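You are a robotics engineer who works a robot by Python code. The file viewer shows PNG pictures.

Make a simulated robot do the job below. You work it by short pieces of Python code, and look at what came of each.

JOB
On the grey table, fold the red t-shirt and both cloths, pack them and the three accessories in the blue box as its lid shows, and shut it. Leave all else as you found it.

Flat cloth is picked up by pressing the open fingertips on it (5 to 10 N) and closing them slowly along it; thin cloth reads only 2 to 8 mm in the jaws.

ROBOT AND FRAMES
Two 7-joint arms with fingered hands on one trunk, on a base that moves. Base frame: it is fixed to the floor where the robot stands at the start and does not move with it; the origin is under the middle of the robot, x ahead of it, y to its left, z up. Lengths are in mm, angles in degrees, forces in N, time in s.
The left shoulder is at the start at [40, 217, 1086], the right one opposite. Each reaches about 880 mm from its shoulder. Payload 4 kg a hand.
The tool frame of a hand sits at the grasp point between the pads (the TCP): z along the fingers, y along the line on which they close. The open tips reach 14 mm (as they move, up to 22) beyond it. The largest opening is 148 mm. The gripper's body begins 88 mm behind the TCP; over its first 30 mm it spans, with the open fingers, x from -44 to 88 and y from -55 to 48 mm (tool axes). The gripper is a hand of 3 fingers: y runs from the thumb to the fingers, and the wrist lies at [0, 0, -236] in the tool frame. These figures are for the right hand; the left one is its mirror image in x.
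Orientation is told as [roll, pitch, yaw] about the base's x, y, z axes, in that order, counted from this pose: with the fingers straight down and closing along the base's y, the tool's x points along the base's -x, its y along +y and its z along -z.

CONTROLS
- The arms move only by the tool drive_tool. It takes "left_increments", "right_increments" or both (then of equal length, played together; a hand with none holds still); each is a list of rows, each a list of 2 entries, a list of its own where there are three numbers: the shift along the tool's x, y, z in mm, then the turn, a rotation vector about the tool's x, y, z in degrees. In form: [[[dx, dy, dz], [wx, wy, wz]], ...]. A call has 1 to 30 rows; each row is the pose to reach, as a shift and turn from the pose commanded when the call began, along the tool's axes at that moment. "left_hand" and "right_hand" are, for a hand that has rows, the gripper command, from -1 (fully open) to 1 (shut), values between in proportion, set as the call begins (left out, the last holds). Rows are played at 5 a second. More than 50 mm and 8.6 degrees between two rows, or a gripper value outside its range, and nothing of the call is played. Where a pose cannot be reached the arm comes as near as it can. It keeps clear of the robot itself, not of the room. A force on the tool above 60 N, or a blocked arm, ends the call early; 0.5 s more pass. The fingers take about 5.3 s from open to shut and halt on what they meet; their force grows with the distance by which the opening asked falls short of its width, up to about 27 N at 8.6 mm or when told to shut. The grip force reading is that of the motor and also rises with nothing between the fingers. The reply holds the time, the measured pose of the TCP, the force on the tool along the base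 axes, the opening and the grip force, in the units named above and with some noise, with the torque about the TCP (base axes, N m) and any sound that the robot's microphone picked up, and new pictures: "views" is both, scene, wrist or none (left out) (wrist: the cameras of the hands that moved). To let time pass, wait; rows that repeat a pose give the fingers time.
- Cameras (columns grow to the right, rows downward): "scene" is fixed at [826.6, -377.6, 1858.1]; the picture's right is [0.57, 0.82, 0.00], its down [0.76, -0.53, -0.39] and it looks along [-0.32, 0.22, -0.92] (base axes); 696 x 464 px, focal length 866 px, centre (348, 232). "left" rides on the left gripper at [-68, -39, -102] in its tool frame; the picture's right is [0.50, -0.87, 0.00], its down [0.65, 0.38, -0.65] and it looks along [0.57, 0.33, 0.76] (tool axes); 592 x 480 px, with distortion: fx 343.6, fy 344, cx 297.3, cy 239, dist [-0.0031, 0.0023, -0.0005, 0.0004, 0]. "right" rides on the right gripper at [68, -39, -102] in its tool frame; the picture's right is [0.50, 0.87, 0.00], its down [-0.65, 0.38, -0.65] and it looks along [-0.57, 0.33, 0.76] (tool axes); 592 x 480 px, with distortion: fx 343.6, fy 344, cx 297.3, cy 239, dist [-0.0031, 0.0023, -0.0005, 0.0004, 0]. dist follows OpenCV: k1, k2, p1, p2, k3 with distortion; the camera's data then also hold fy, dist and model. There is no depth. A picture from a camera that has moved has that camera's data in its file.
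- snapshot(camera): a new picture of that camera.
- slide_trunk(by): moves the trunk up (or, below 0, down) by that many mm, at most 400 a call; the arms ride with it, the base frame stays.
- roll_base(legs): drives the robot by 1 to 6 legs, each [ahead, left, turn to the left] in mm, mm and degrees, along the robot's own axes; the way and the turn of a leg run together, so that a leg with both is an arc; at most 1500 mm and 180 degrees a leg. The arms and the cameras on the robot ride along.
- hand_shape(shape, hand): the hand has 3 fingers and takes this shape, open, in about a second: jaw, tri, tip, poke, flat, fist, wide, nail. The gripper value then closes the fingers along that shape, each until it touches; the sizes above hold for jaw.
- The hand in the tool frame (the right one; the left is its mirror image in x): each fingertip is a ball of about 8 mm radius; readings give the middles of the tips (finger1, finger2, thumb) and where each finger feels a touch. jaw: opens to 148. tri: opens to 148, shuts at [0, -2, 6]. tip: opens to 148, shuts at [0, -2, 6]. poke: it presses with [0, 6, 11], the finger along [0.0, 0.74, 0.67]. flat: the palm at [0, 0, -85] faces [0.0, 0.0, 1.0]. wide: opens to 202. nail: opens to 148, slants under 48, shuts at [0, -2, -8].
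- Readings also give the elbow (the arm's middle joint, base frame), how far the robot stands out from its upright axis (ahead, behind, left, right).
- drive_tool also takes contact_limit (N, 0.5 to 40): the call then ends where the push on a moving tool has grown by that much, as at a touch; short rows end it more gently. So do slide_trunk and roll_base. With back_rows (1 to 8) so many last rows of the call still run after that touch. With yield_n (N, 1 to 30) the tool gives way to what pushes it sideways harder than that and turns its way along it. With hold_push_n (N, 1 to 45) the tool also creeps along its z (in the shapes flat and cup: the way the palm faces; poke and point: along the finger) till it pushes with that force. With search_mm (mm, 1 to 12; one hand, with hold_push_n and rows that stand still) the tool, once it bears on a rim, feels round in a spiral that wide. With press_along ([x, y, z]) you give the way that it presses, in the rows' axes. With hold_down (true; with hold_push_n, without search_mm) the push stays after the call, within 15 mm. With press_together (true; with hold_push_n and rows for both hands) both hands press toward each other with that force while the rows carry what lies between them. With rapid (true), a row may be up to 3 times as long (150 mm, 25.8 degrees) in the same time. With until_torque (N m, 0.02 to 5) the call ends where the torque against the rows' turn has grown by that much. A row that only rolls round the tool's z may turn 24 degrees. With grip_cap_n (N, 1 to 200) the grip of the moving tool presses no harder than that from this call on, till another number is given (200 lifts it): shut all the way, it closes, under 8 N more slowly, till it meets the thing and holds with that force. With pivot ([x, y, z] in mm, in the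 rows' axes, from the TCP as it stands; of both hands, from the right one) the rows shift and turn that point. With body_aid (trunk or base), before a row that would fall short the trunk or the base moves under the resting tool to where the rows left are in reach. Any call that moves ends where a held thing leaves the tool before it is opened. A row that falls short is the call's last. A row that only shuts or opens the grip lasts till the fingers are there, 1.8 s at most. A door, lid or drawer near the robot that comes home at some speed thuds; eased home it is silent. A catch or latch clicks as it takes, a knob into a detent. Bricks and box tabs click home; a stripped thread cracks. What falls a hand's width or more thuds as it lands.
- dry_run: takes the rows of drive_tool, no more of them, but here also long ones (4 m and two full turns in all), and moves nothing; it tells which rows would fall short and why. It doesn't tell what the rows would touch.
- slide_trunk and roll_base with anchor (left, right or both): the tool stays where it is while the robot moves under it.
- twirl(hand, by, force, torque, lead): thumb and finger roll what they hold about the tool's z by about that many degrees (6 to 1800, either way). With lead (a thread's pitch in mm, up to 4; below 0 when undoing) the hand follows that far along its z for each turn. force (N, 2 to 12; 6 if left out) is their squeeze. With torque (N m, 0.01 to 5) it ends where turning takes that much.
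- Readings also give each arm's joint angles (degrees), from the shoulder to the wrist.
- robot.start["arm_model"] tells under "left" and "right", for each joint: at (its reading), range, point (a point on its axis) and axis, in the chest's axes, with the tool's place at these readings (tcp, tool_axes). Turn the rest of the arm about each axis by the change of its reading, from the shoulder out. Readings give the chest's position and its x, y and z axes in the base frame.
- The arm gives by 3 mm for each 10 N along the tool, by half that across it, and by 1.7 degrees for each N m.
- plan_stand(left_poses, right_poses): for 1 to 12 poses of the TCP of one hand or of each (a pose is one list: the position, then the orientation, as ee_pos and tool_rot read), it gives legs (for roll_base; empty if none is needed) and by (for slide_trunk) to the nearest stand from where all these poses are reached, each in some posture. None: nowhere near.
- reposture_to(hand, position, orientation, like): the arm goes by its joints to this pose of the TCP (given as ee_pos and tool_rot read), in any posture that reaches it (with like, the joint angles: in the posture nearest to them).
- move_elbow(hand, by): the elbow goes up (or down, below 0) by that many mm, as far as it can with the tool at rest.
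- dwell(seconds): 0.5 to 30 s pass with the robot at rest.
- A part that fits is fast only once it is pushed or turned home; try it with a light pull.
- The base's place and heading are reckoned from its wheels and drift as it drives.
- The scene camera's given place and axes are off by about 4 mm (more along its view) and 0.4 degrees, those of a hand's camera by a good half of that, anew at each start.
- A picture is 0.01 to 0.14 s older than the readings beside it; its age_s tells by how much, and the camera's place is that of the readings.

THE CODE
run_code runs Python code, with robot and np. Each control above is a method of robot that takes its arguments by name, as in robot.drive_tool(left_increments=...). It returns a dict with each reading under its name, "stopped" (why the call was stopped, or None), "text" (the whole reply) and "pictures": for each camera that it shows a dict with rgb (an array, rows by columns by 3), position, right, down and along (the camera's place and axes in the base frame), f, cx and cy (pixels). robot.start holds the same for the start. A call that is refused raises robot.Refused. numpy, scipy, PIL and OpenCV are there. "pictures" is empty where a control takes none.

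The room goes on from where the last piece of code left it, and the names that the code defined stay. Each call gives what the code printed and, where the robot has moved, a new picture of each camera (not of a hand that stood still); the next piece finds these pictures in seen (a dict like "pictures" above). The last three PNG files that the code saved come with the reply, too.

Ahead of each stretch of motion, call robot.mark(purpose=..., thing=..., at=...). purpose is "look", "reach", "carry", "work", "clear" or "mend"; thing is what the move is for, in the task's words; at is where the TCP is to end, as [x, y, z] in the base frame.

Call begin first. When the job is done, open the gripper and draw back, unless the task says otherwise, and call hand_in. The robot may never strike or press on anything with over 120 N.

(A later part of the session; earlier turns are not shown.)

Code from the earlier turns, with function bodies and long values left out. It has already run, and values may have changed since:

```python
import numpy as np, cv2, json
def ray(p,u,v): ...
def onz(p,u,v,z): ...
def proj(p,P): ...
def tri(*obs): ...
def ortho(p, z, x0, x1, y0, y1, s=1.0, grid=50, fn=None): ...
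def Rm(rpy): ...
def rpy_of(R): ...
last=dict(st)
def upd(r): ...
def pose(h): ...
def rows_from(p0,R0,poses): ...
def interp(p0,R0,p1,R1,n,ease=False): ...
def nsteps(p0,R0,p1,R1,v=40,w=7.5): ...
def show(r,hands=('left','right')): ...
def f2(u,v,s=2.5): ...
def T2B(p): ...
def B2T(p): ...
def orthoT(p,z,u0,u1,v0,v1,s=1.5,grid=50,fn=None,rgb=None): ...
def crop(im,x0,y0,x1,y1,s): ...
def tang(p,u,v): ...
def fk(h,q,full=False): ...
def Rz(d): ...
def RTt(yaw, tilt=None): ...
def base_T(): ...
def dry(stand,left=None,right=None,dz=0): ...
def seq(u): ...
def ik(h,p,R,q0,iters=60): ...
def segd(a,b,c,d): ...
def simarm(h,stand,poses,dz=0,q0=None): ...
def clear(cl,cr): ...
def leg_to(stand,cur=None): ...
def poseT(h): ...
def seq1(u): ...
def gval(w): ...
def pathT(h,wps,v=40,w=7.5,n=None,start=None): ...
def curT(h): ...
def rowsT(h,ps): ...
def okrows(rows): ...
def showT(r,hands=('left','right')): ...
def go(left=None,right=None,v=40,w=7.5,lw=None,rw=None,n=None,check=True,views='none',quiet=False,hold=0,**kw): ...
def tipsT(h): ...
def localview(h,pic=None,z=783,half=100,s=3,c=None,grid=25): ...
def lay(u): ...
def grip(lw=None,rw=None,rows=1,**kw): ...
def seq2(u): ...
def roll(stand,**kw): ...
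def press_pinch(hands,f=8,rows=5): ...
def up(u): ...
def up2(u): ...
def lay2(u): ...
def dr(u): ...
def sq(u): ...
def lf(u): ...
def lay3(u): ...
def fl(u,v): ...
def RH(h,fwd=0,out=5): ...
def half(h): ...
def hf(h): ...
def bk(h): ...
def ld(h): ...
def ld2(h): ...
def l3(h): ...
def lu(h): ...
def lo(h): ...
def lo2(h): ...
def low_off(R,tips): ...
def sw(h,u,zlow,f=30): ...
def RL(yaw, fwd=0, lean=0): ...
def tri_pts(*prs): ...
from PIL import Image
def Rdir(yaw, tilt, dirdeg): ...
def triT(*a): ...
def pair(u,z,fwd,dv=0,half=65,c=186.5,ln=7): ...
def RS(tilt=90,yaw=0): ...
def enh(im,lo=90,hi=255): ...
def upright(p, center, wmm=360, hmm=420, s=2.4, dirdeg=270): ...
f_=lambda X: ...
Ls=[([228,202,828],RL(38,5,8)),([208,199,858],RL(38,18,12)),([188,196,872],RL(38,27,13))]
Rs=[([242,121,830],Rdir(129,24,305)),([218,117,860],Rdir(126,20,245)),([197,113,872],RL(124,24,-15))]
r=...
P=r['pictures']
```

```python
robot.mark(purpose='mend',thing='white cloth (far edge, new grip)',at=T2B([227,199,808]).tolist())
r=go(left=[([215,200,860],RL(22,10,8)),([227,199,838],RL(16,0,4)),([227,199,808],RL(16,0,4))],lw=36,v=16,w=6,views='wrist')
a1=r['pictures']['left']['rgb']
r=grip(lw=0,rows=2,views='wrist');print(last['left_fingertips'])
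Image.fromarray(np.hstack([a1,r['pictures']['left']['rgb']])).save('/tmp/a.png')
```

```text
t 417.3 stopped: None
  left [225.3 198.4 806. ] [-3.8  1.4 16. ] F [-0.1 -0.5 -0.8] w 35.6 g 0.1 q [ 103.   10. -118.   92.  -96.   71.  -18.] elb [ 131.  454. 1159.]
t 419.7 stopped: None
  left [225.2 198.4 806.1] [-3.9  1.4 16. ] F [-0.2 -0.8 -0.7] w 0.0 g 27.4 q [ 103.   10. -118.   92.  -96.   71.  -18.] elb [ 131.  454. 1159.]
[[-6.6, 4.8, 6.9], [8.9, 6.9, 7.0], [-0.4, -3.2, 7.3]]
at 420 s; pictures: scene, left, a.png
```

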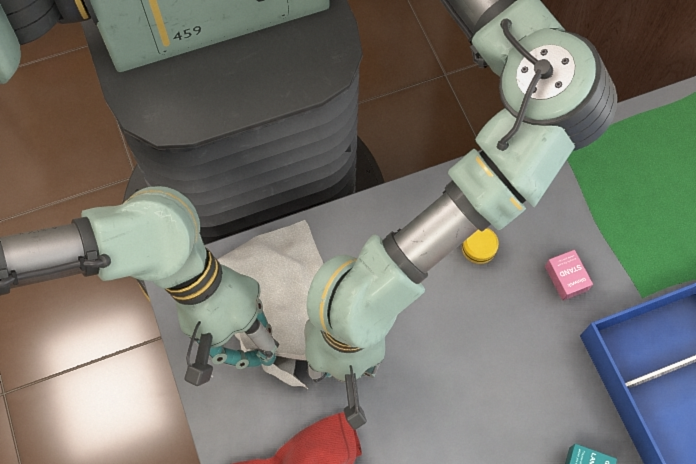

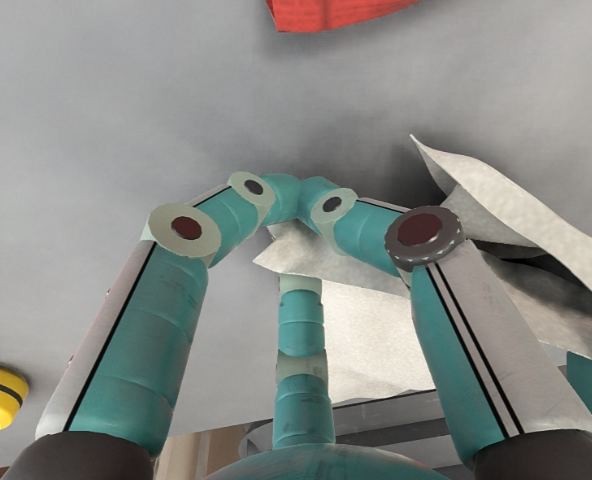

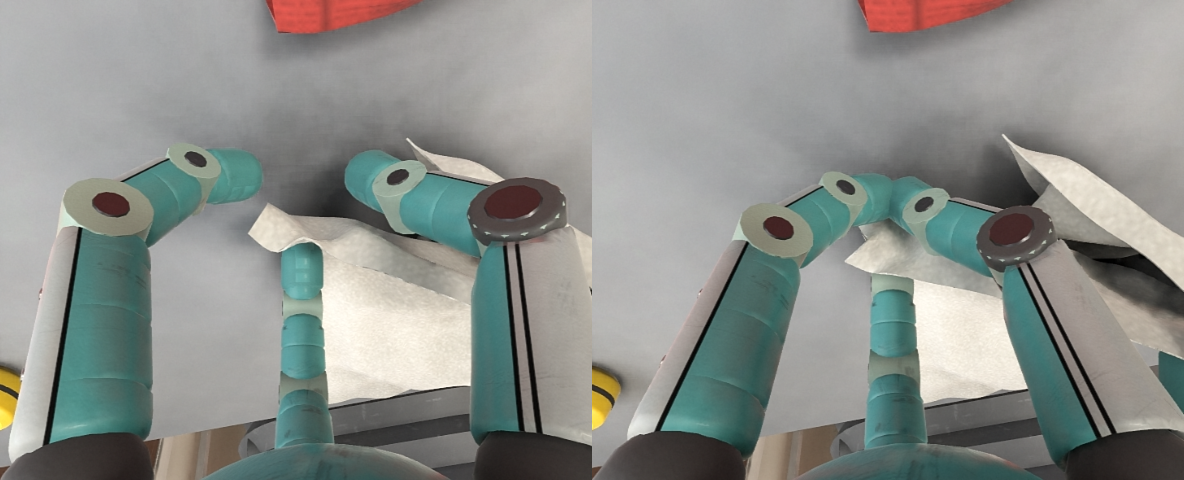

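```python
robot.mark(purpose='work',thing='white cloth (fold in four)',at=T2B([185,205,868]).tolist())
r=go(left=[([212,203,840],RL(26,12,8)),([188,208,866],RL(36,26,11))],right=[([194,112,868],RL(124,27,-13))],v=18,w=6,views='both')
P=r['pictures']
Image.fromarray(np.hstack([orthoT(p,786,-20,280,50,290,2.6,25) for p in(P['scene'],P['left'],P['right'])])).save('/tmp/a.png')
```

```text
t 421.6 stopped: None
  left [186.2 206.9 864.7] [-24.3 -14.4  36.5] F [-0.1  0.9 -1.4] w 0.0 g 27.1 q [ 111.   17. -118.  128. -138.   70.   45.] elb [ 110.  497. 1209.]
  right [195.2 113.  867.4] [-29.4   5.1 125.7] F [ 0.8  0.2 -2.4] w 0.0 g 26.6 q [ 107.   34. -116.  133. -142.   72.   52.] elb [  82. -200. 1174.]
at 422 s; pictures: scene, right, left, a.png
```

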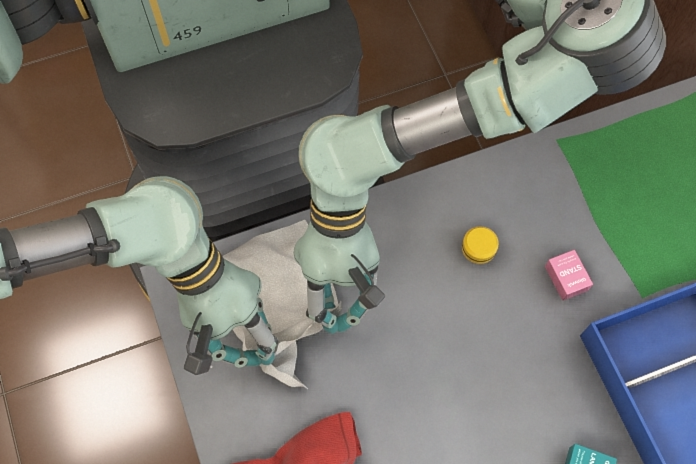

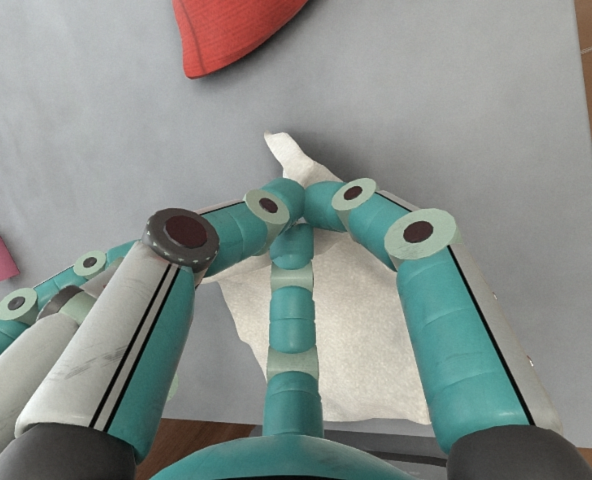

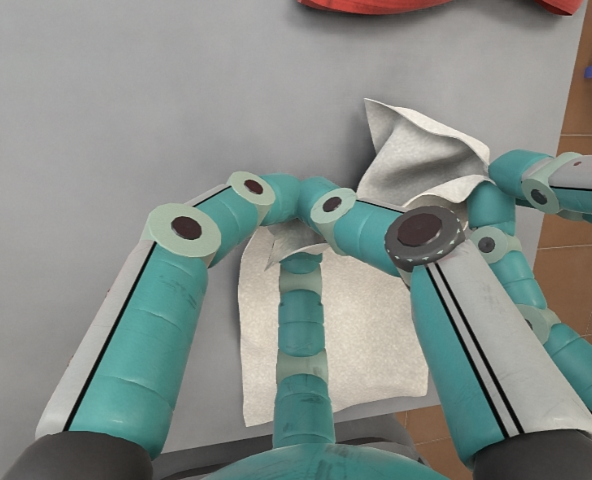

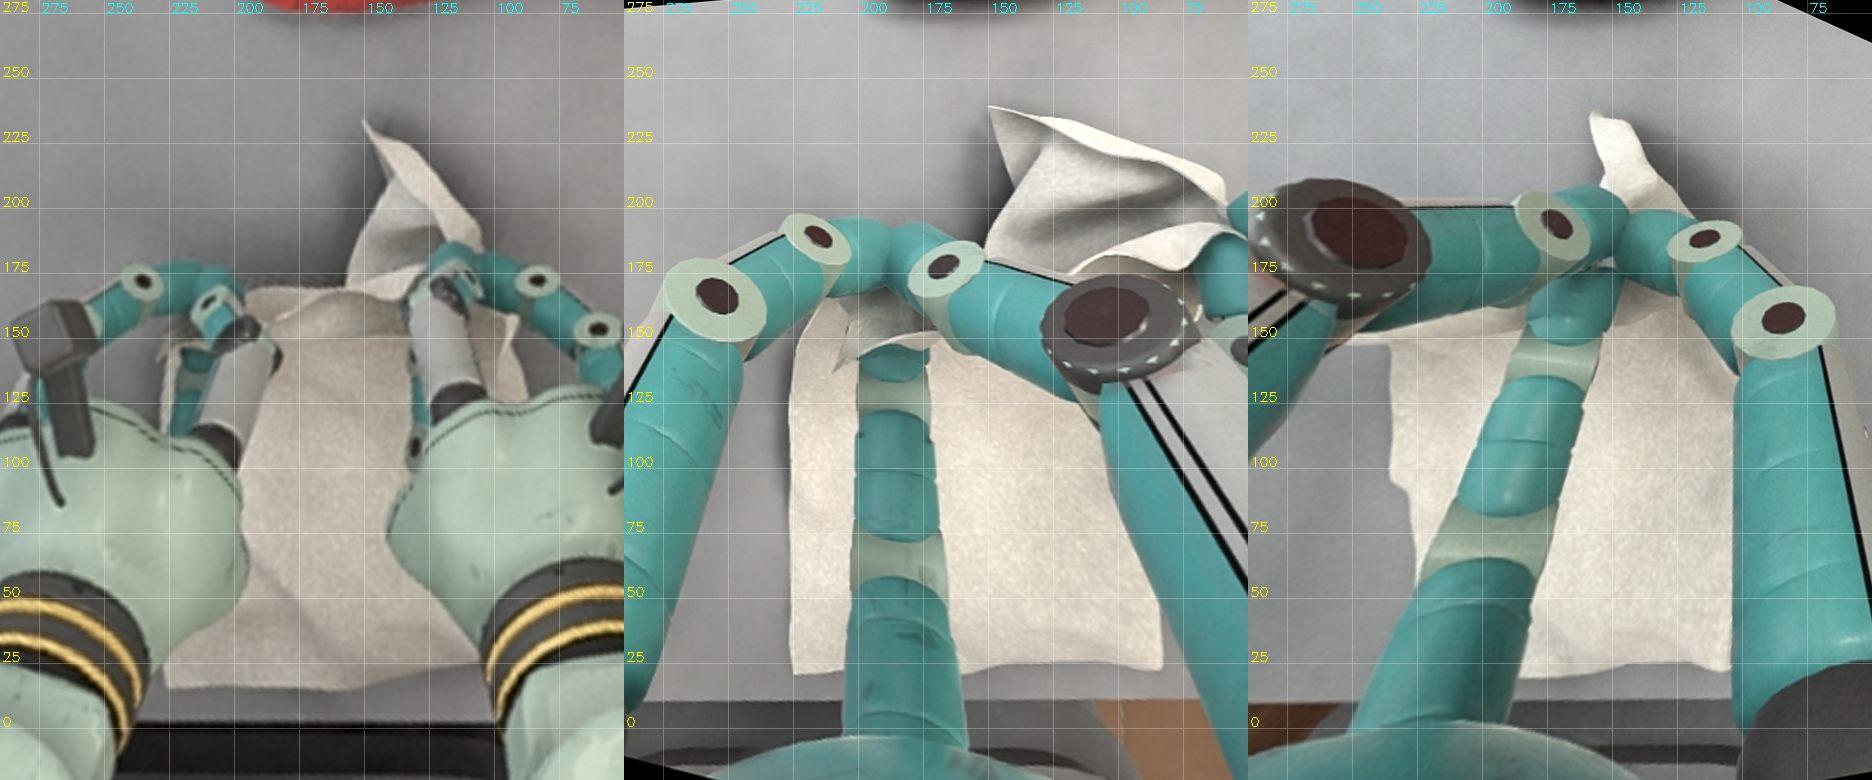

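```python
robot.mark(purpose='mend',thing='white cloth (align the first fold)',at=T2B([30,220,800]).tolist())
r=go(left=[([222,212,845],RL(36,12,9)),([243,214,815],RL(36,0,8))],right=[([228,110,846],RL(124,12,-13)),([250,108,812],RL(124,0,-13))],v=20,w=7,quiet=True)
r=grip(rw=24,rows=1)
r=go(right=[([250,104,848],RL(122,0,-13)),([150,140,868],RL(85,0,-7)),([38,218,840],RL(47,0,0))],rw=38,v=32,w=8,views='both')
if r['stopped']: r=go(right=[([150,140,868],RL(85,0,-7)),([38,218,840],RL(47,0,0))],v=32,w=8,views='both')
P=r['pictures']
Image.fromarray(localview('right',P['right'],785,80,5)).save('/tmp/a.png')
```

```text
t 424.8 stopped: None
  right [251.  108.7 811.3] [ -7.4 -10.4 124.8] F [-0.3 -0.2 -2.2] w 26.2 g 0.0 q [ 100.   28. -114.   96.  -96.   68.    9.] elb [ 106. -167. 1138.]
t 427.8 stopped: None
  right [ 39.1 219.1 838.7] [-0.3  0.2 47.2] F [ 1.1 -0.3 -1.8] w 38.9 g 0.0 q [ 103.    5. -106.  126. -112.   84.  137.] elb [ 132.  -25. 1168.]
at 428 s; pictures: scene, right, left, a.png
```

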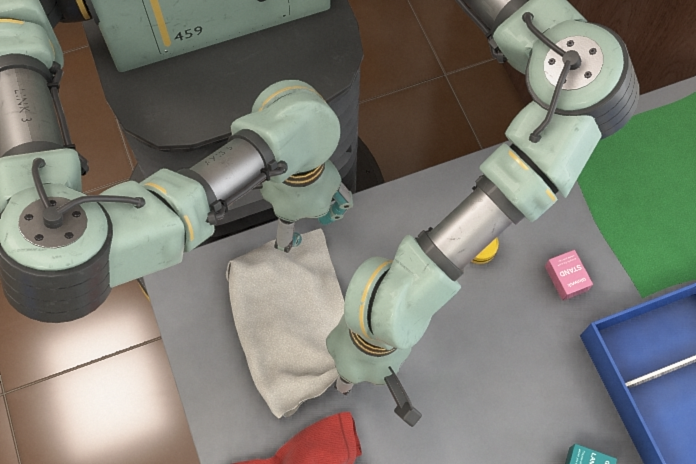

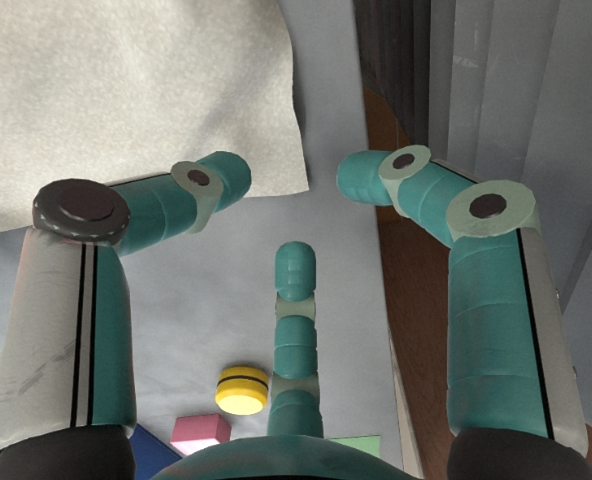

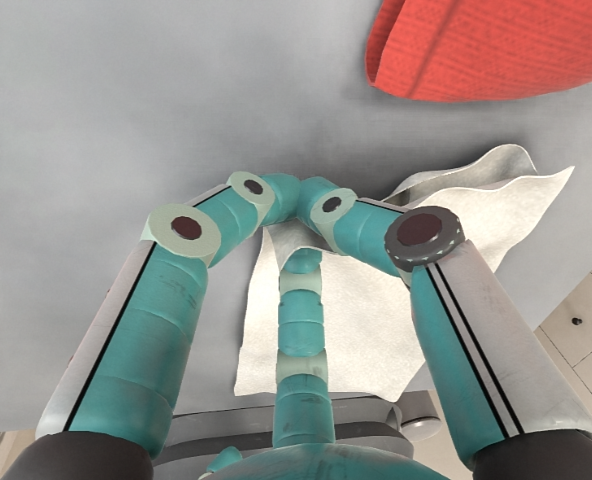

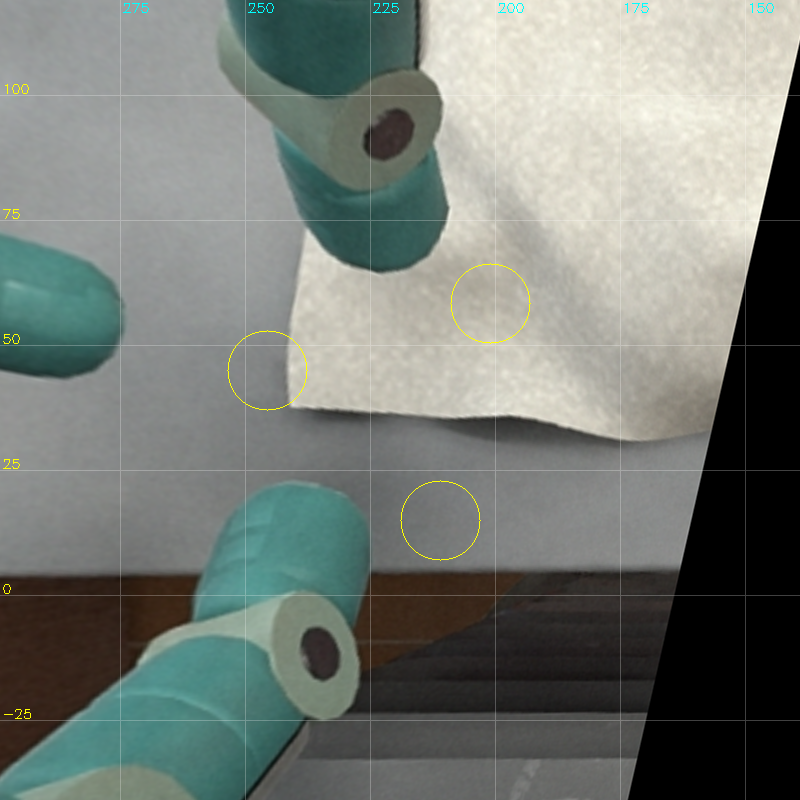

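```python
r=go(right=[([41,236,820],RL(47,0,0)),([41,236,802],RL(47,0,0))],v=18,quiet=True)
r=press_pinch(['right'],f=6,rows=4)
robot.mark(purpose='mend',thing='white cloth (open the top layer)',at=T2B([42,130,900]).tolist())
Rs=[([43,225,840],RL(47,0,-2)),([43,180,890],RL(47,0,-5)),([43,125,905],RL(47,0,-8))]
Ls=[([243,207,845],RL(42,0,4)),([243,170,890],RL(48,0,0)),([243,120,905],RL(52,0,-3))]
print(dry(None,left=f_(Ls),right=f_(Rs)))
r=go(left=Ls,right=Rs,v=22,views='both')
if r['stopped']: r=go(left=Ls[1:],right=Rs[1:],v=22,views='both')
P=r['pictures']
Image.fromarray(np.hstack([orthoT(p,785,-20,300,30,290,2.4,25) for p in(P['scene'],P['left'],P['right'])])).save('/tmp/a.png')
```

```text
t 430.8 stopped: None
  right [ 41.8 236.2 794.6] [-0.3  0.  47.3] F [ 1.  -0.2  8.7] w 40.0 g 0.2 q [  99.    2. -111.  122. -117.   81.  139.] elb [ 137.   -2. 1137.]
t 433.3 stopped: None
  right [ 42.8 236.2 796.1] [-0.3  0.1 47.3] F [ 1.7 -0.5  5. ] w 0.0 g 26.9 q [  99.    2. -110.  122. -117.   81.  139.] elb [ 136.   -3. 1138.]
[[[4.5, 3.3, 6.6], [-5.3, 0.6, 6.5], [0.9, -9.2, 4.6]]]
every row is in reach
t 436.4 stopped: None
  left [241.  119.  902.5] [ 1.9 -2.3 52. ] F [ 0.5 -0.5  0.2] w 0.0 g 27.1 q [ 111.   -6. -116.   72.  -87.   89.    5.] elb [ 114.  349. 1213.]
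  right [ 42.1 123.8 902.4] [ 5.3 -5.8 46.6] F [ 0.1 -0.1 -2.2] w 1.1 g 3.1 q [ 109.   30. -101.  140. -106.   82.  128.] elb [  89. -175. 1199.]
at 436 s; pictures: scene, right, left, a.png
```

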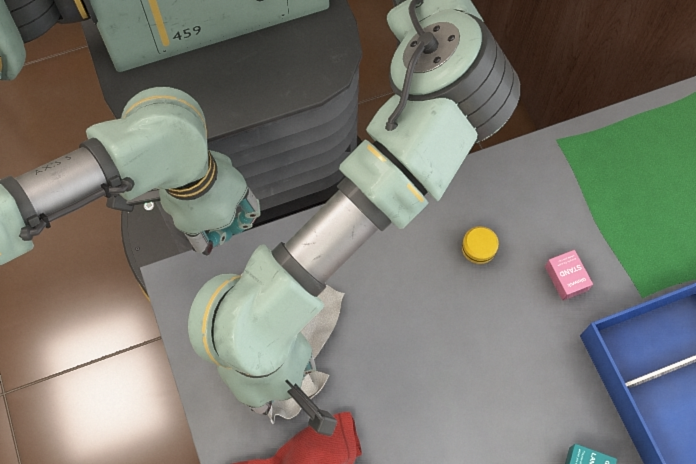

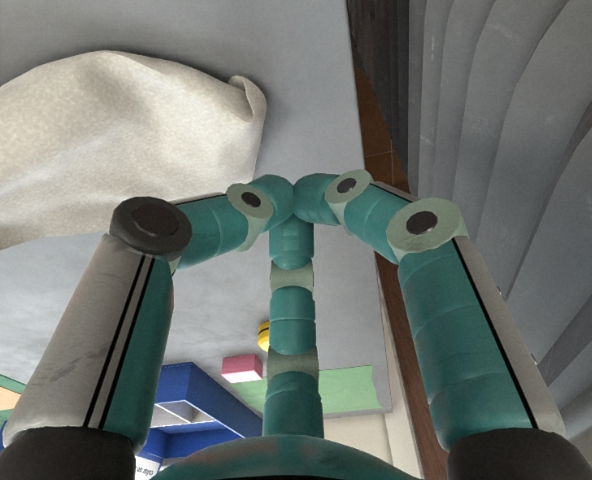

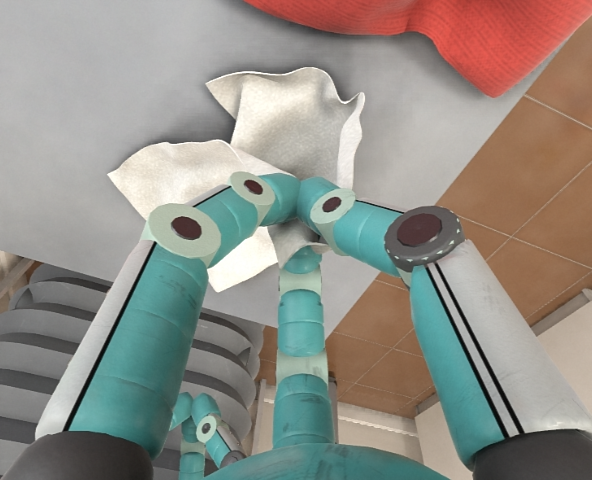

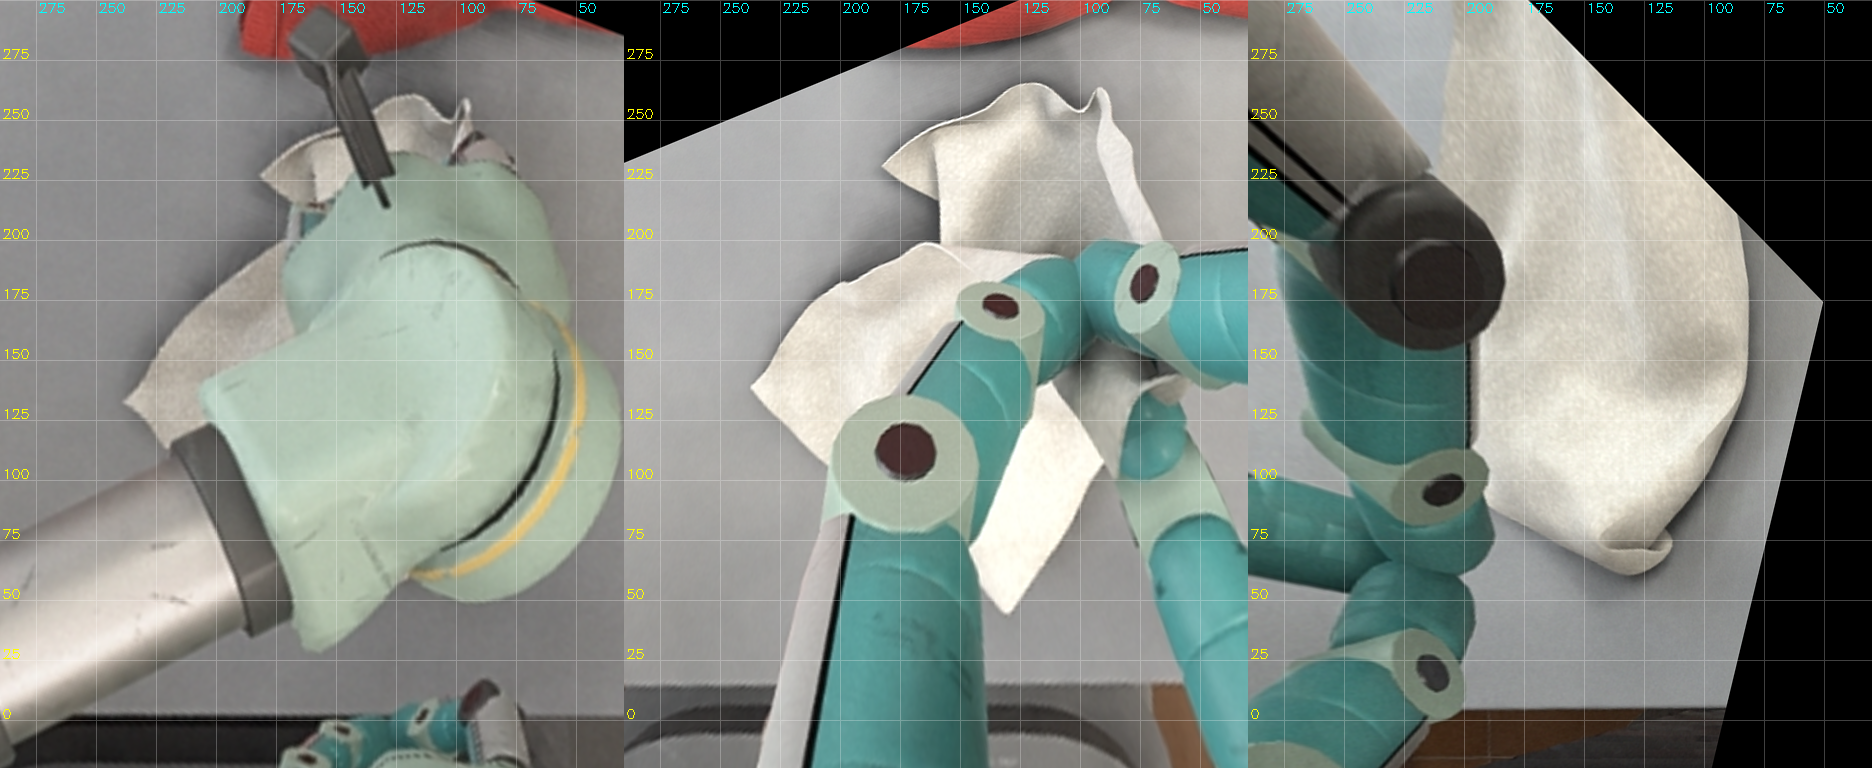

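```python
robot.mark(purpose='mend',thing='white cloth (top corner again)',at=T2B([135,236,800]).tolist())
Ls=[([245,190,905],RL(50,0,6)),([250,250,890],RL(48,-8,14))]
Rs=[([80,170,885],RL(85,2,-6)),([132,232,845],RL(122,2,-4))]
print(dry(None,left=f_(Ls),right=f_(Rs)))
r=go(left=Ls,right=Rs,rw=38,v=26,w=8,views='both')
P=r['pictures']
Image.fromarray(np.hstack([localview('right',P[c],785,90,4) for c in('right','left')])).save('/tmp/a.png')
```

```text
every row is in reach
t 440.1 stopped: None
  left [248.1 250.6 887.5] [-3.2 15.9 48.5] F [ 0.4 -1.1 -1.3] w 0.0 g 27.6 q [ 106.   22. -111.   86.  -82.   81.  -10.] elb [ 112.  525. 1176.]
  right [131.  231.4 842.4] [ -3.8  -2.2 122. ] F [ 0.2 -0.3 -1.7] w 40.5 g 0.1 q [ 107.    8. -112.  112. -104.   74.   48.] elb [ 126.  -42. 1189.]
at 440 s; pictures: scene, right, left, a.png
```

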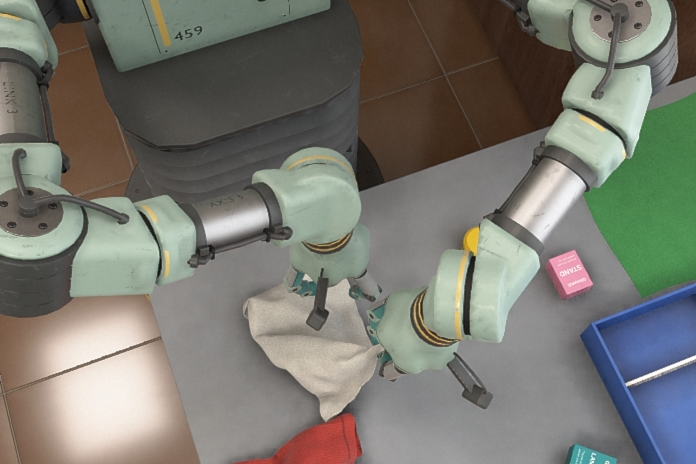

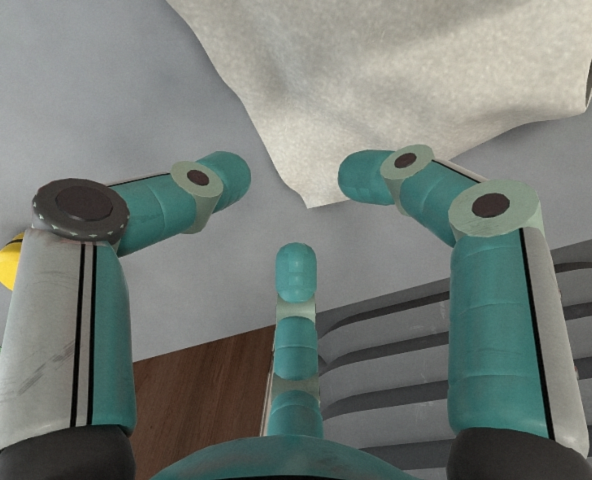

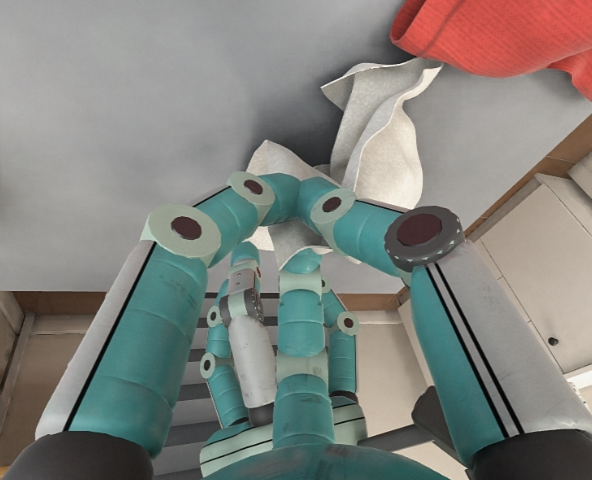

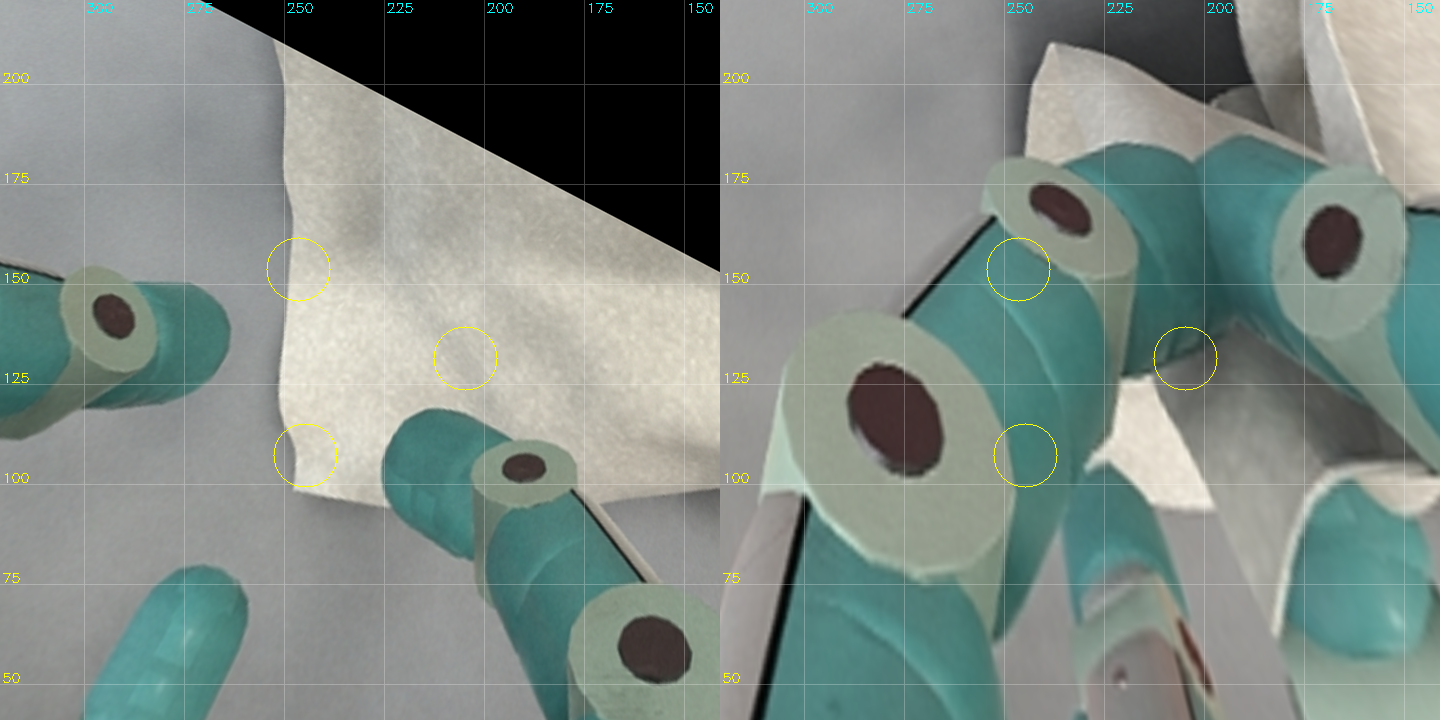

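```python
r=go(right=[([106,242,826],RL(160,0,0)),([105,242,802],RL(163,0,0))],left=[([244,250,868],RL(48,-10,15))],v=18,w=8,quiet=True)
r=press_pinch(['right'],f=7,rows=4)
```

```text
t 443.5 stopped: None
  right [104.9 243.9 791.8] [ -0.2  -0.1 162.6] F [0.3 1.3 4. ] w 34.3 g 0.0 q [ 104.    1. -118.  110. -105.   70.   13.] elb [ 132.    0. 1167.]
t 446.0 stopped: None
  right [103.8 242.7 795.5] [ -0.1  -0.1 162.6] F [-0.6  1.1  4.6] w 0.0 g 26.8 q [ 104.    1. -117.  110. -105.   71.   12.] elb [ 132.   -1. 1169.]
[[[7.1, 3.8, 3.8], [-4.3, 6.1, 6.4], [0.1, -3.0, 5.7]]]
at 446 s; pictures: scene, right, left
```

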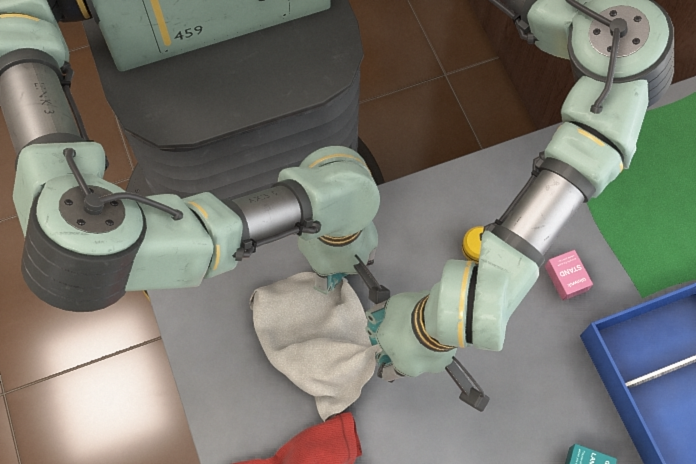

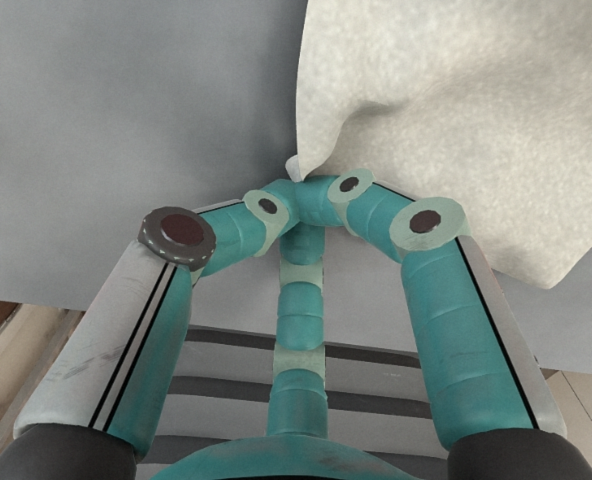

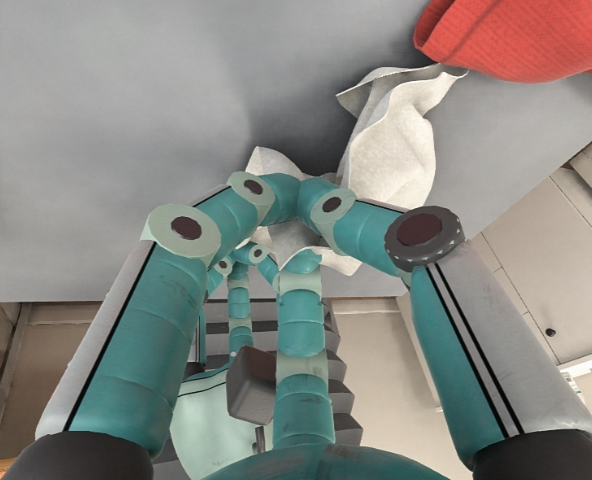

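```python
r=go(right=[([98,244,830],RL(163,0,0))],v=14,views='both');print(last['right_fingertips'])
```

```text
t 447.3 stopped: None
  right [ 98.3 242.5 827.3] [  0.   -0.2 163.1] F [ 0.5 -0.1 -2. ] w 0.0 g 24.5 q [ 108.    2. -114.  112. -102.   73.   11.] elb [ 126.   -6. 1192.]
[[7.1, 3.8, 3.8], [-4.3, 6.4, 6.5], [0.1, -4.3, 6.1]]
at 447 s; pictures: scene, right
```

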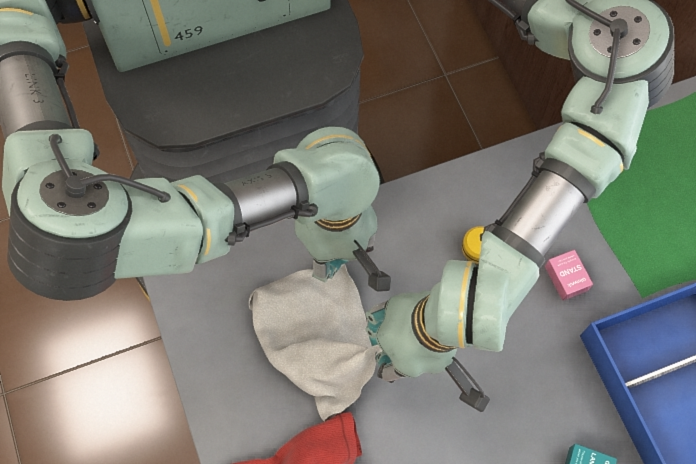

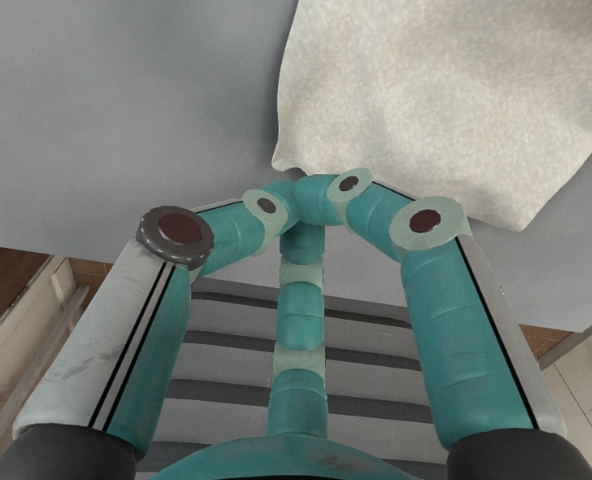

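```python
robot.mark(purpose='mend',thing='white cloth (hang it open)',at=T2B([48,300,1040]).tolist())
Rs=[([75,255,880],RL(163,0,0)),([55,280,960],RL(164,0,0)),([48,300,1040],RL(165,0,0))]
Ls=[([244,258,900],RL(46,-6,11)),([244,280,970],RL(45,-2,8)),([245,300,1040],RL(45,0,6))]
print(dry(None,left=f_(Ls),right=f_(Rs)))
r=go(left=Ls,right=Rs,v=22,hold=2,views='both');print(last['right_fingertips'])
P=r['pictures']
Image.fromarray(enh(crop(P['scene']['rgb'],280,130,520,400,3.6),40,230)).save('/tmp/a.png')
```

```text
every row is in reach
t 451.2 stopped: None
  left [ 244.5  300.4 1037.5] [-3.9  4.5 45. ] F [ 0.6 -0.7 -0.9] w 0.0 g 27.6 q [ 126.   24. -114.   87.  -83.   96.  -19.] elb [  60.  536. 1283.]
  right [  48.3  299.8 1037.6] [  0.2  -0.1 165.3] F [ 0.7  0.6 -2.1] w 0.5 g 3.4 q [128.  -2. -94. 102. -81.  93.  -4.] elb [  61.   23. 1316.]
[[8.0, 4.2, 6.2], [-5.7, 5.3, 6.5], [0.5, -6.7, 5.1]]
at 451 s; pictures: scene, right, left, a.png
```

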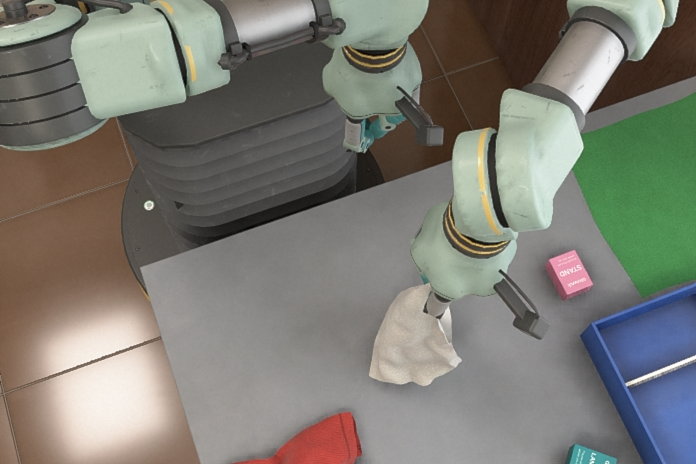

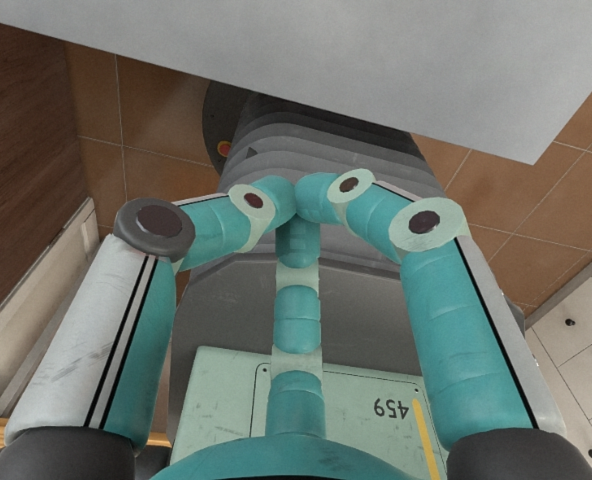

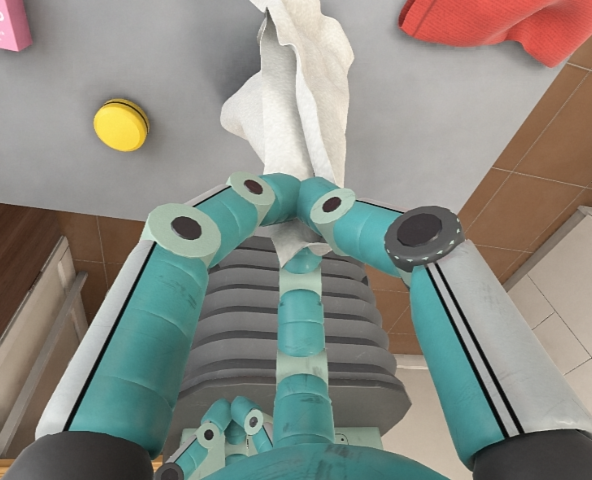

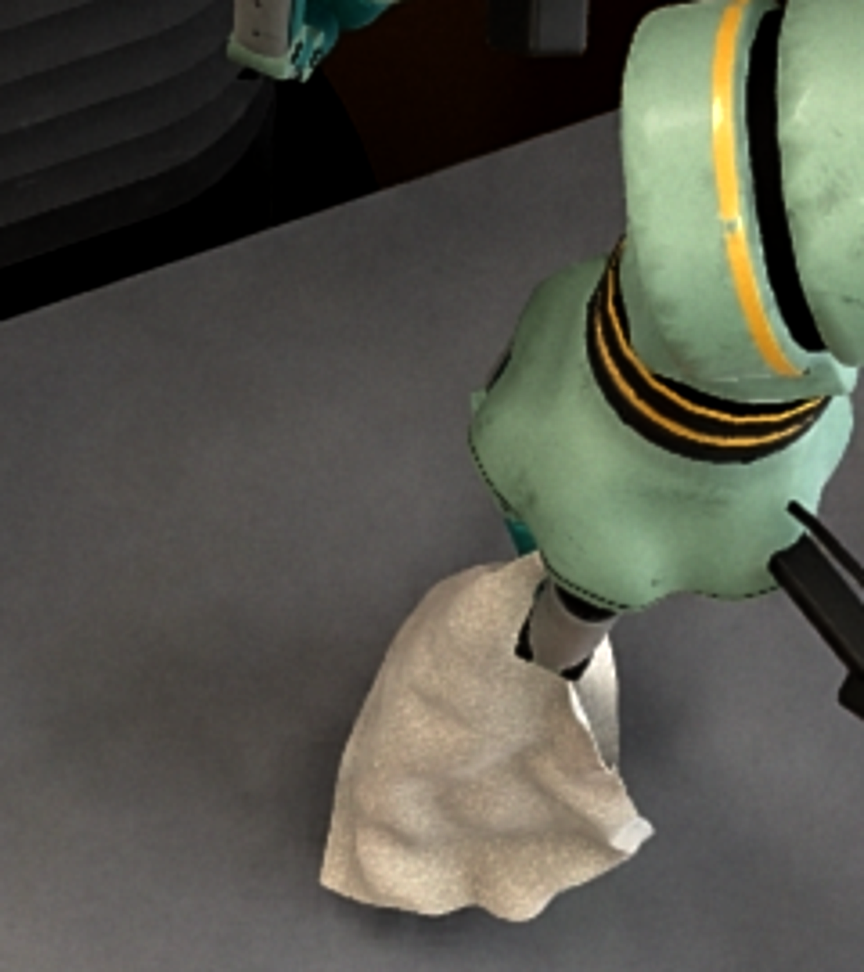

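```python
for z in(800,830,860): print(z,B2T(onz(P['scene'],461.5,360.5,z)).round(),proj(P['left'],onz(P['scene'],461.5,360.5,z)[None]).round(), B2T(onz(P['scene'],369,375,z)).round(),proj(P['left'],onz(P['scene'],369,375,z)[None]).round())
Image.fromarray(enh(crop(P['left']['rgb'],190,0,400,200,4.5),80,255)).save('/tmp/a.png')
Image.fromarray(enh(crop(P['scene']['rgb'],355,275,475,395,8),60,230)).save('/tmp/b.png')
```

```text
800 [273. 341. 800.] [[228.  -5.]] [249. 227. 800.] [[350.  64.]]
830 [279. 335. 830.] [[236.  -5.]] [255. 224. 830.] [[363.  68.]]
860 [284. 328. 860.] [[246.  -5.]] [261. 220. 860.] [[380.  72.]]
at 451 s; pictures: a.png, b.png
```

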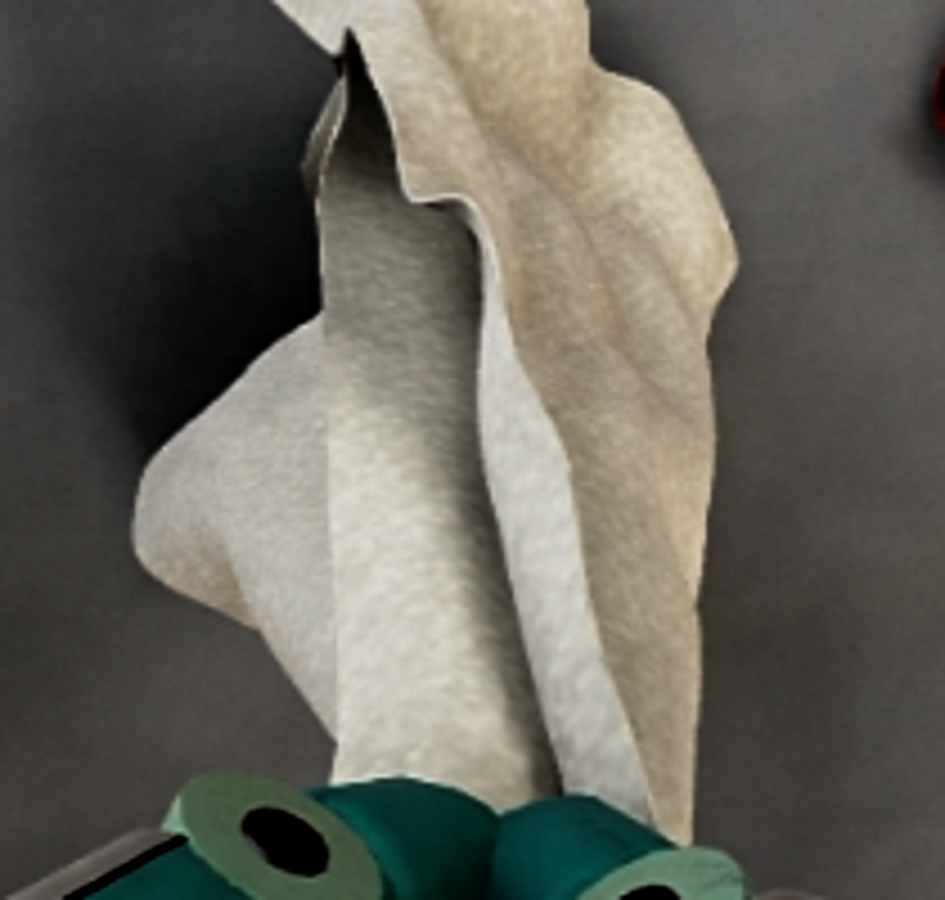

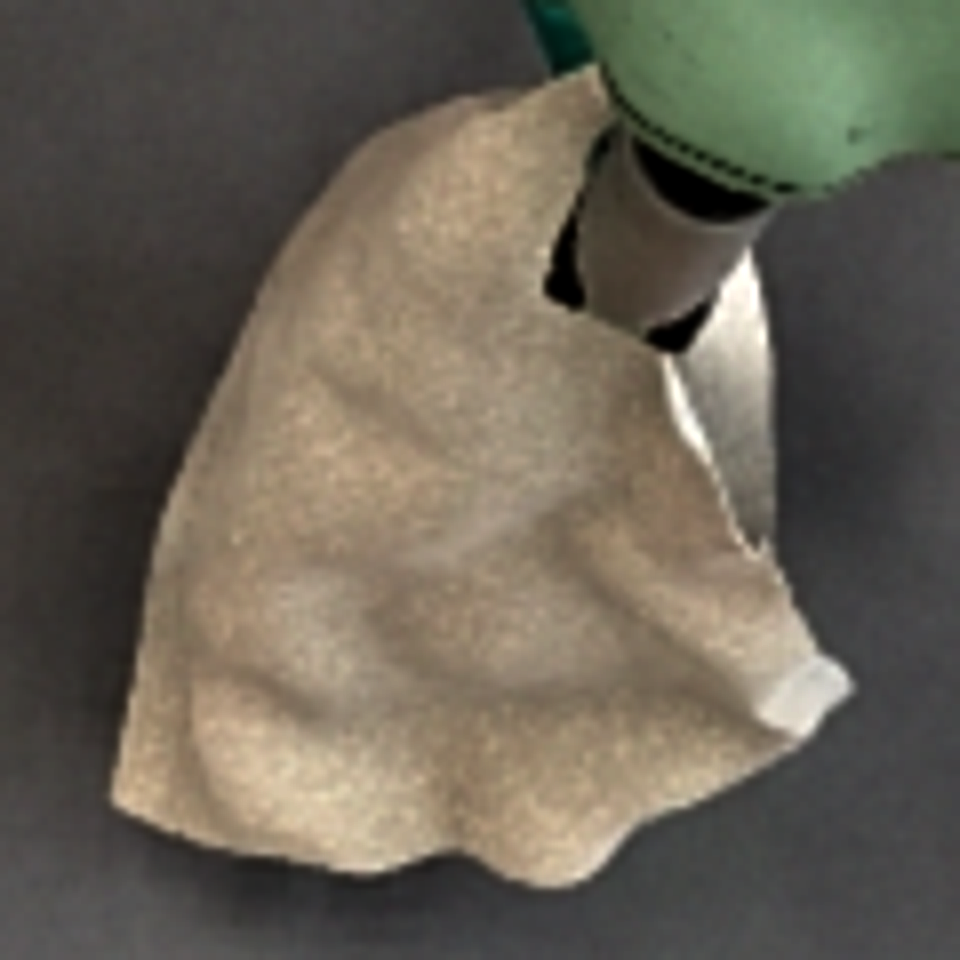

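```python
Ls=[([230,290,1100],RL(25,2,6)),([200,275,1115],RL(-25,6,8)),([175,265,1115],RL(-75,8,10))]
Rs=[([70,200,1000],RL(140,2,-15)),([130,120,955],RL(110,3,-35)),([165,105,935],RL(88,4,-48))]
print(dry(None,left=f_(Ls),right=f_(Rs)))
robot.mark(purpose='mend',thing='white cloth (second corner)',at=T2B([175,205,910]).tolist())
r=go(left=Ls,right=Rs,rw=44,v=28,w=7.5,hold=3,views='both')
robot.dwell(seconds=0.5)
P={c:robot.snapshot(camera=c)['pictures'][c] for c in('scene','left','right')}
im=upright(P['right'],[175,240,950],300,360,2.6,90)
Image.fromarray(np.hstack([im,enh(im,40,230)])).save('/tmp/a.png')
```

```text
every row is in reach
t 456.6 stopped: None
  left [ 174.   264.4 1112.5] [  4.9 -11.5 -76.3] F [ 0.   0.  -1.1] w 0.0 g 27.0 q [ 132.   28. -101.  102.  -85.   96. -124.] elb [  25.  560. 1316.]
  right [165.8 104.6 933.5] [ -3.8 -48.1  91.7] F [ 0.2 -0.1 -3. ] w 44.8 g 0.0 q [ 93.  56. -94. 120. -79.  52.  40.] elb [   2. -306. 1103.]
at 457 s; pictures: scene, right, left, a.png
```

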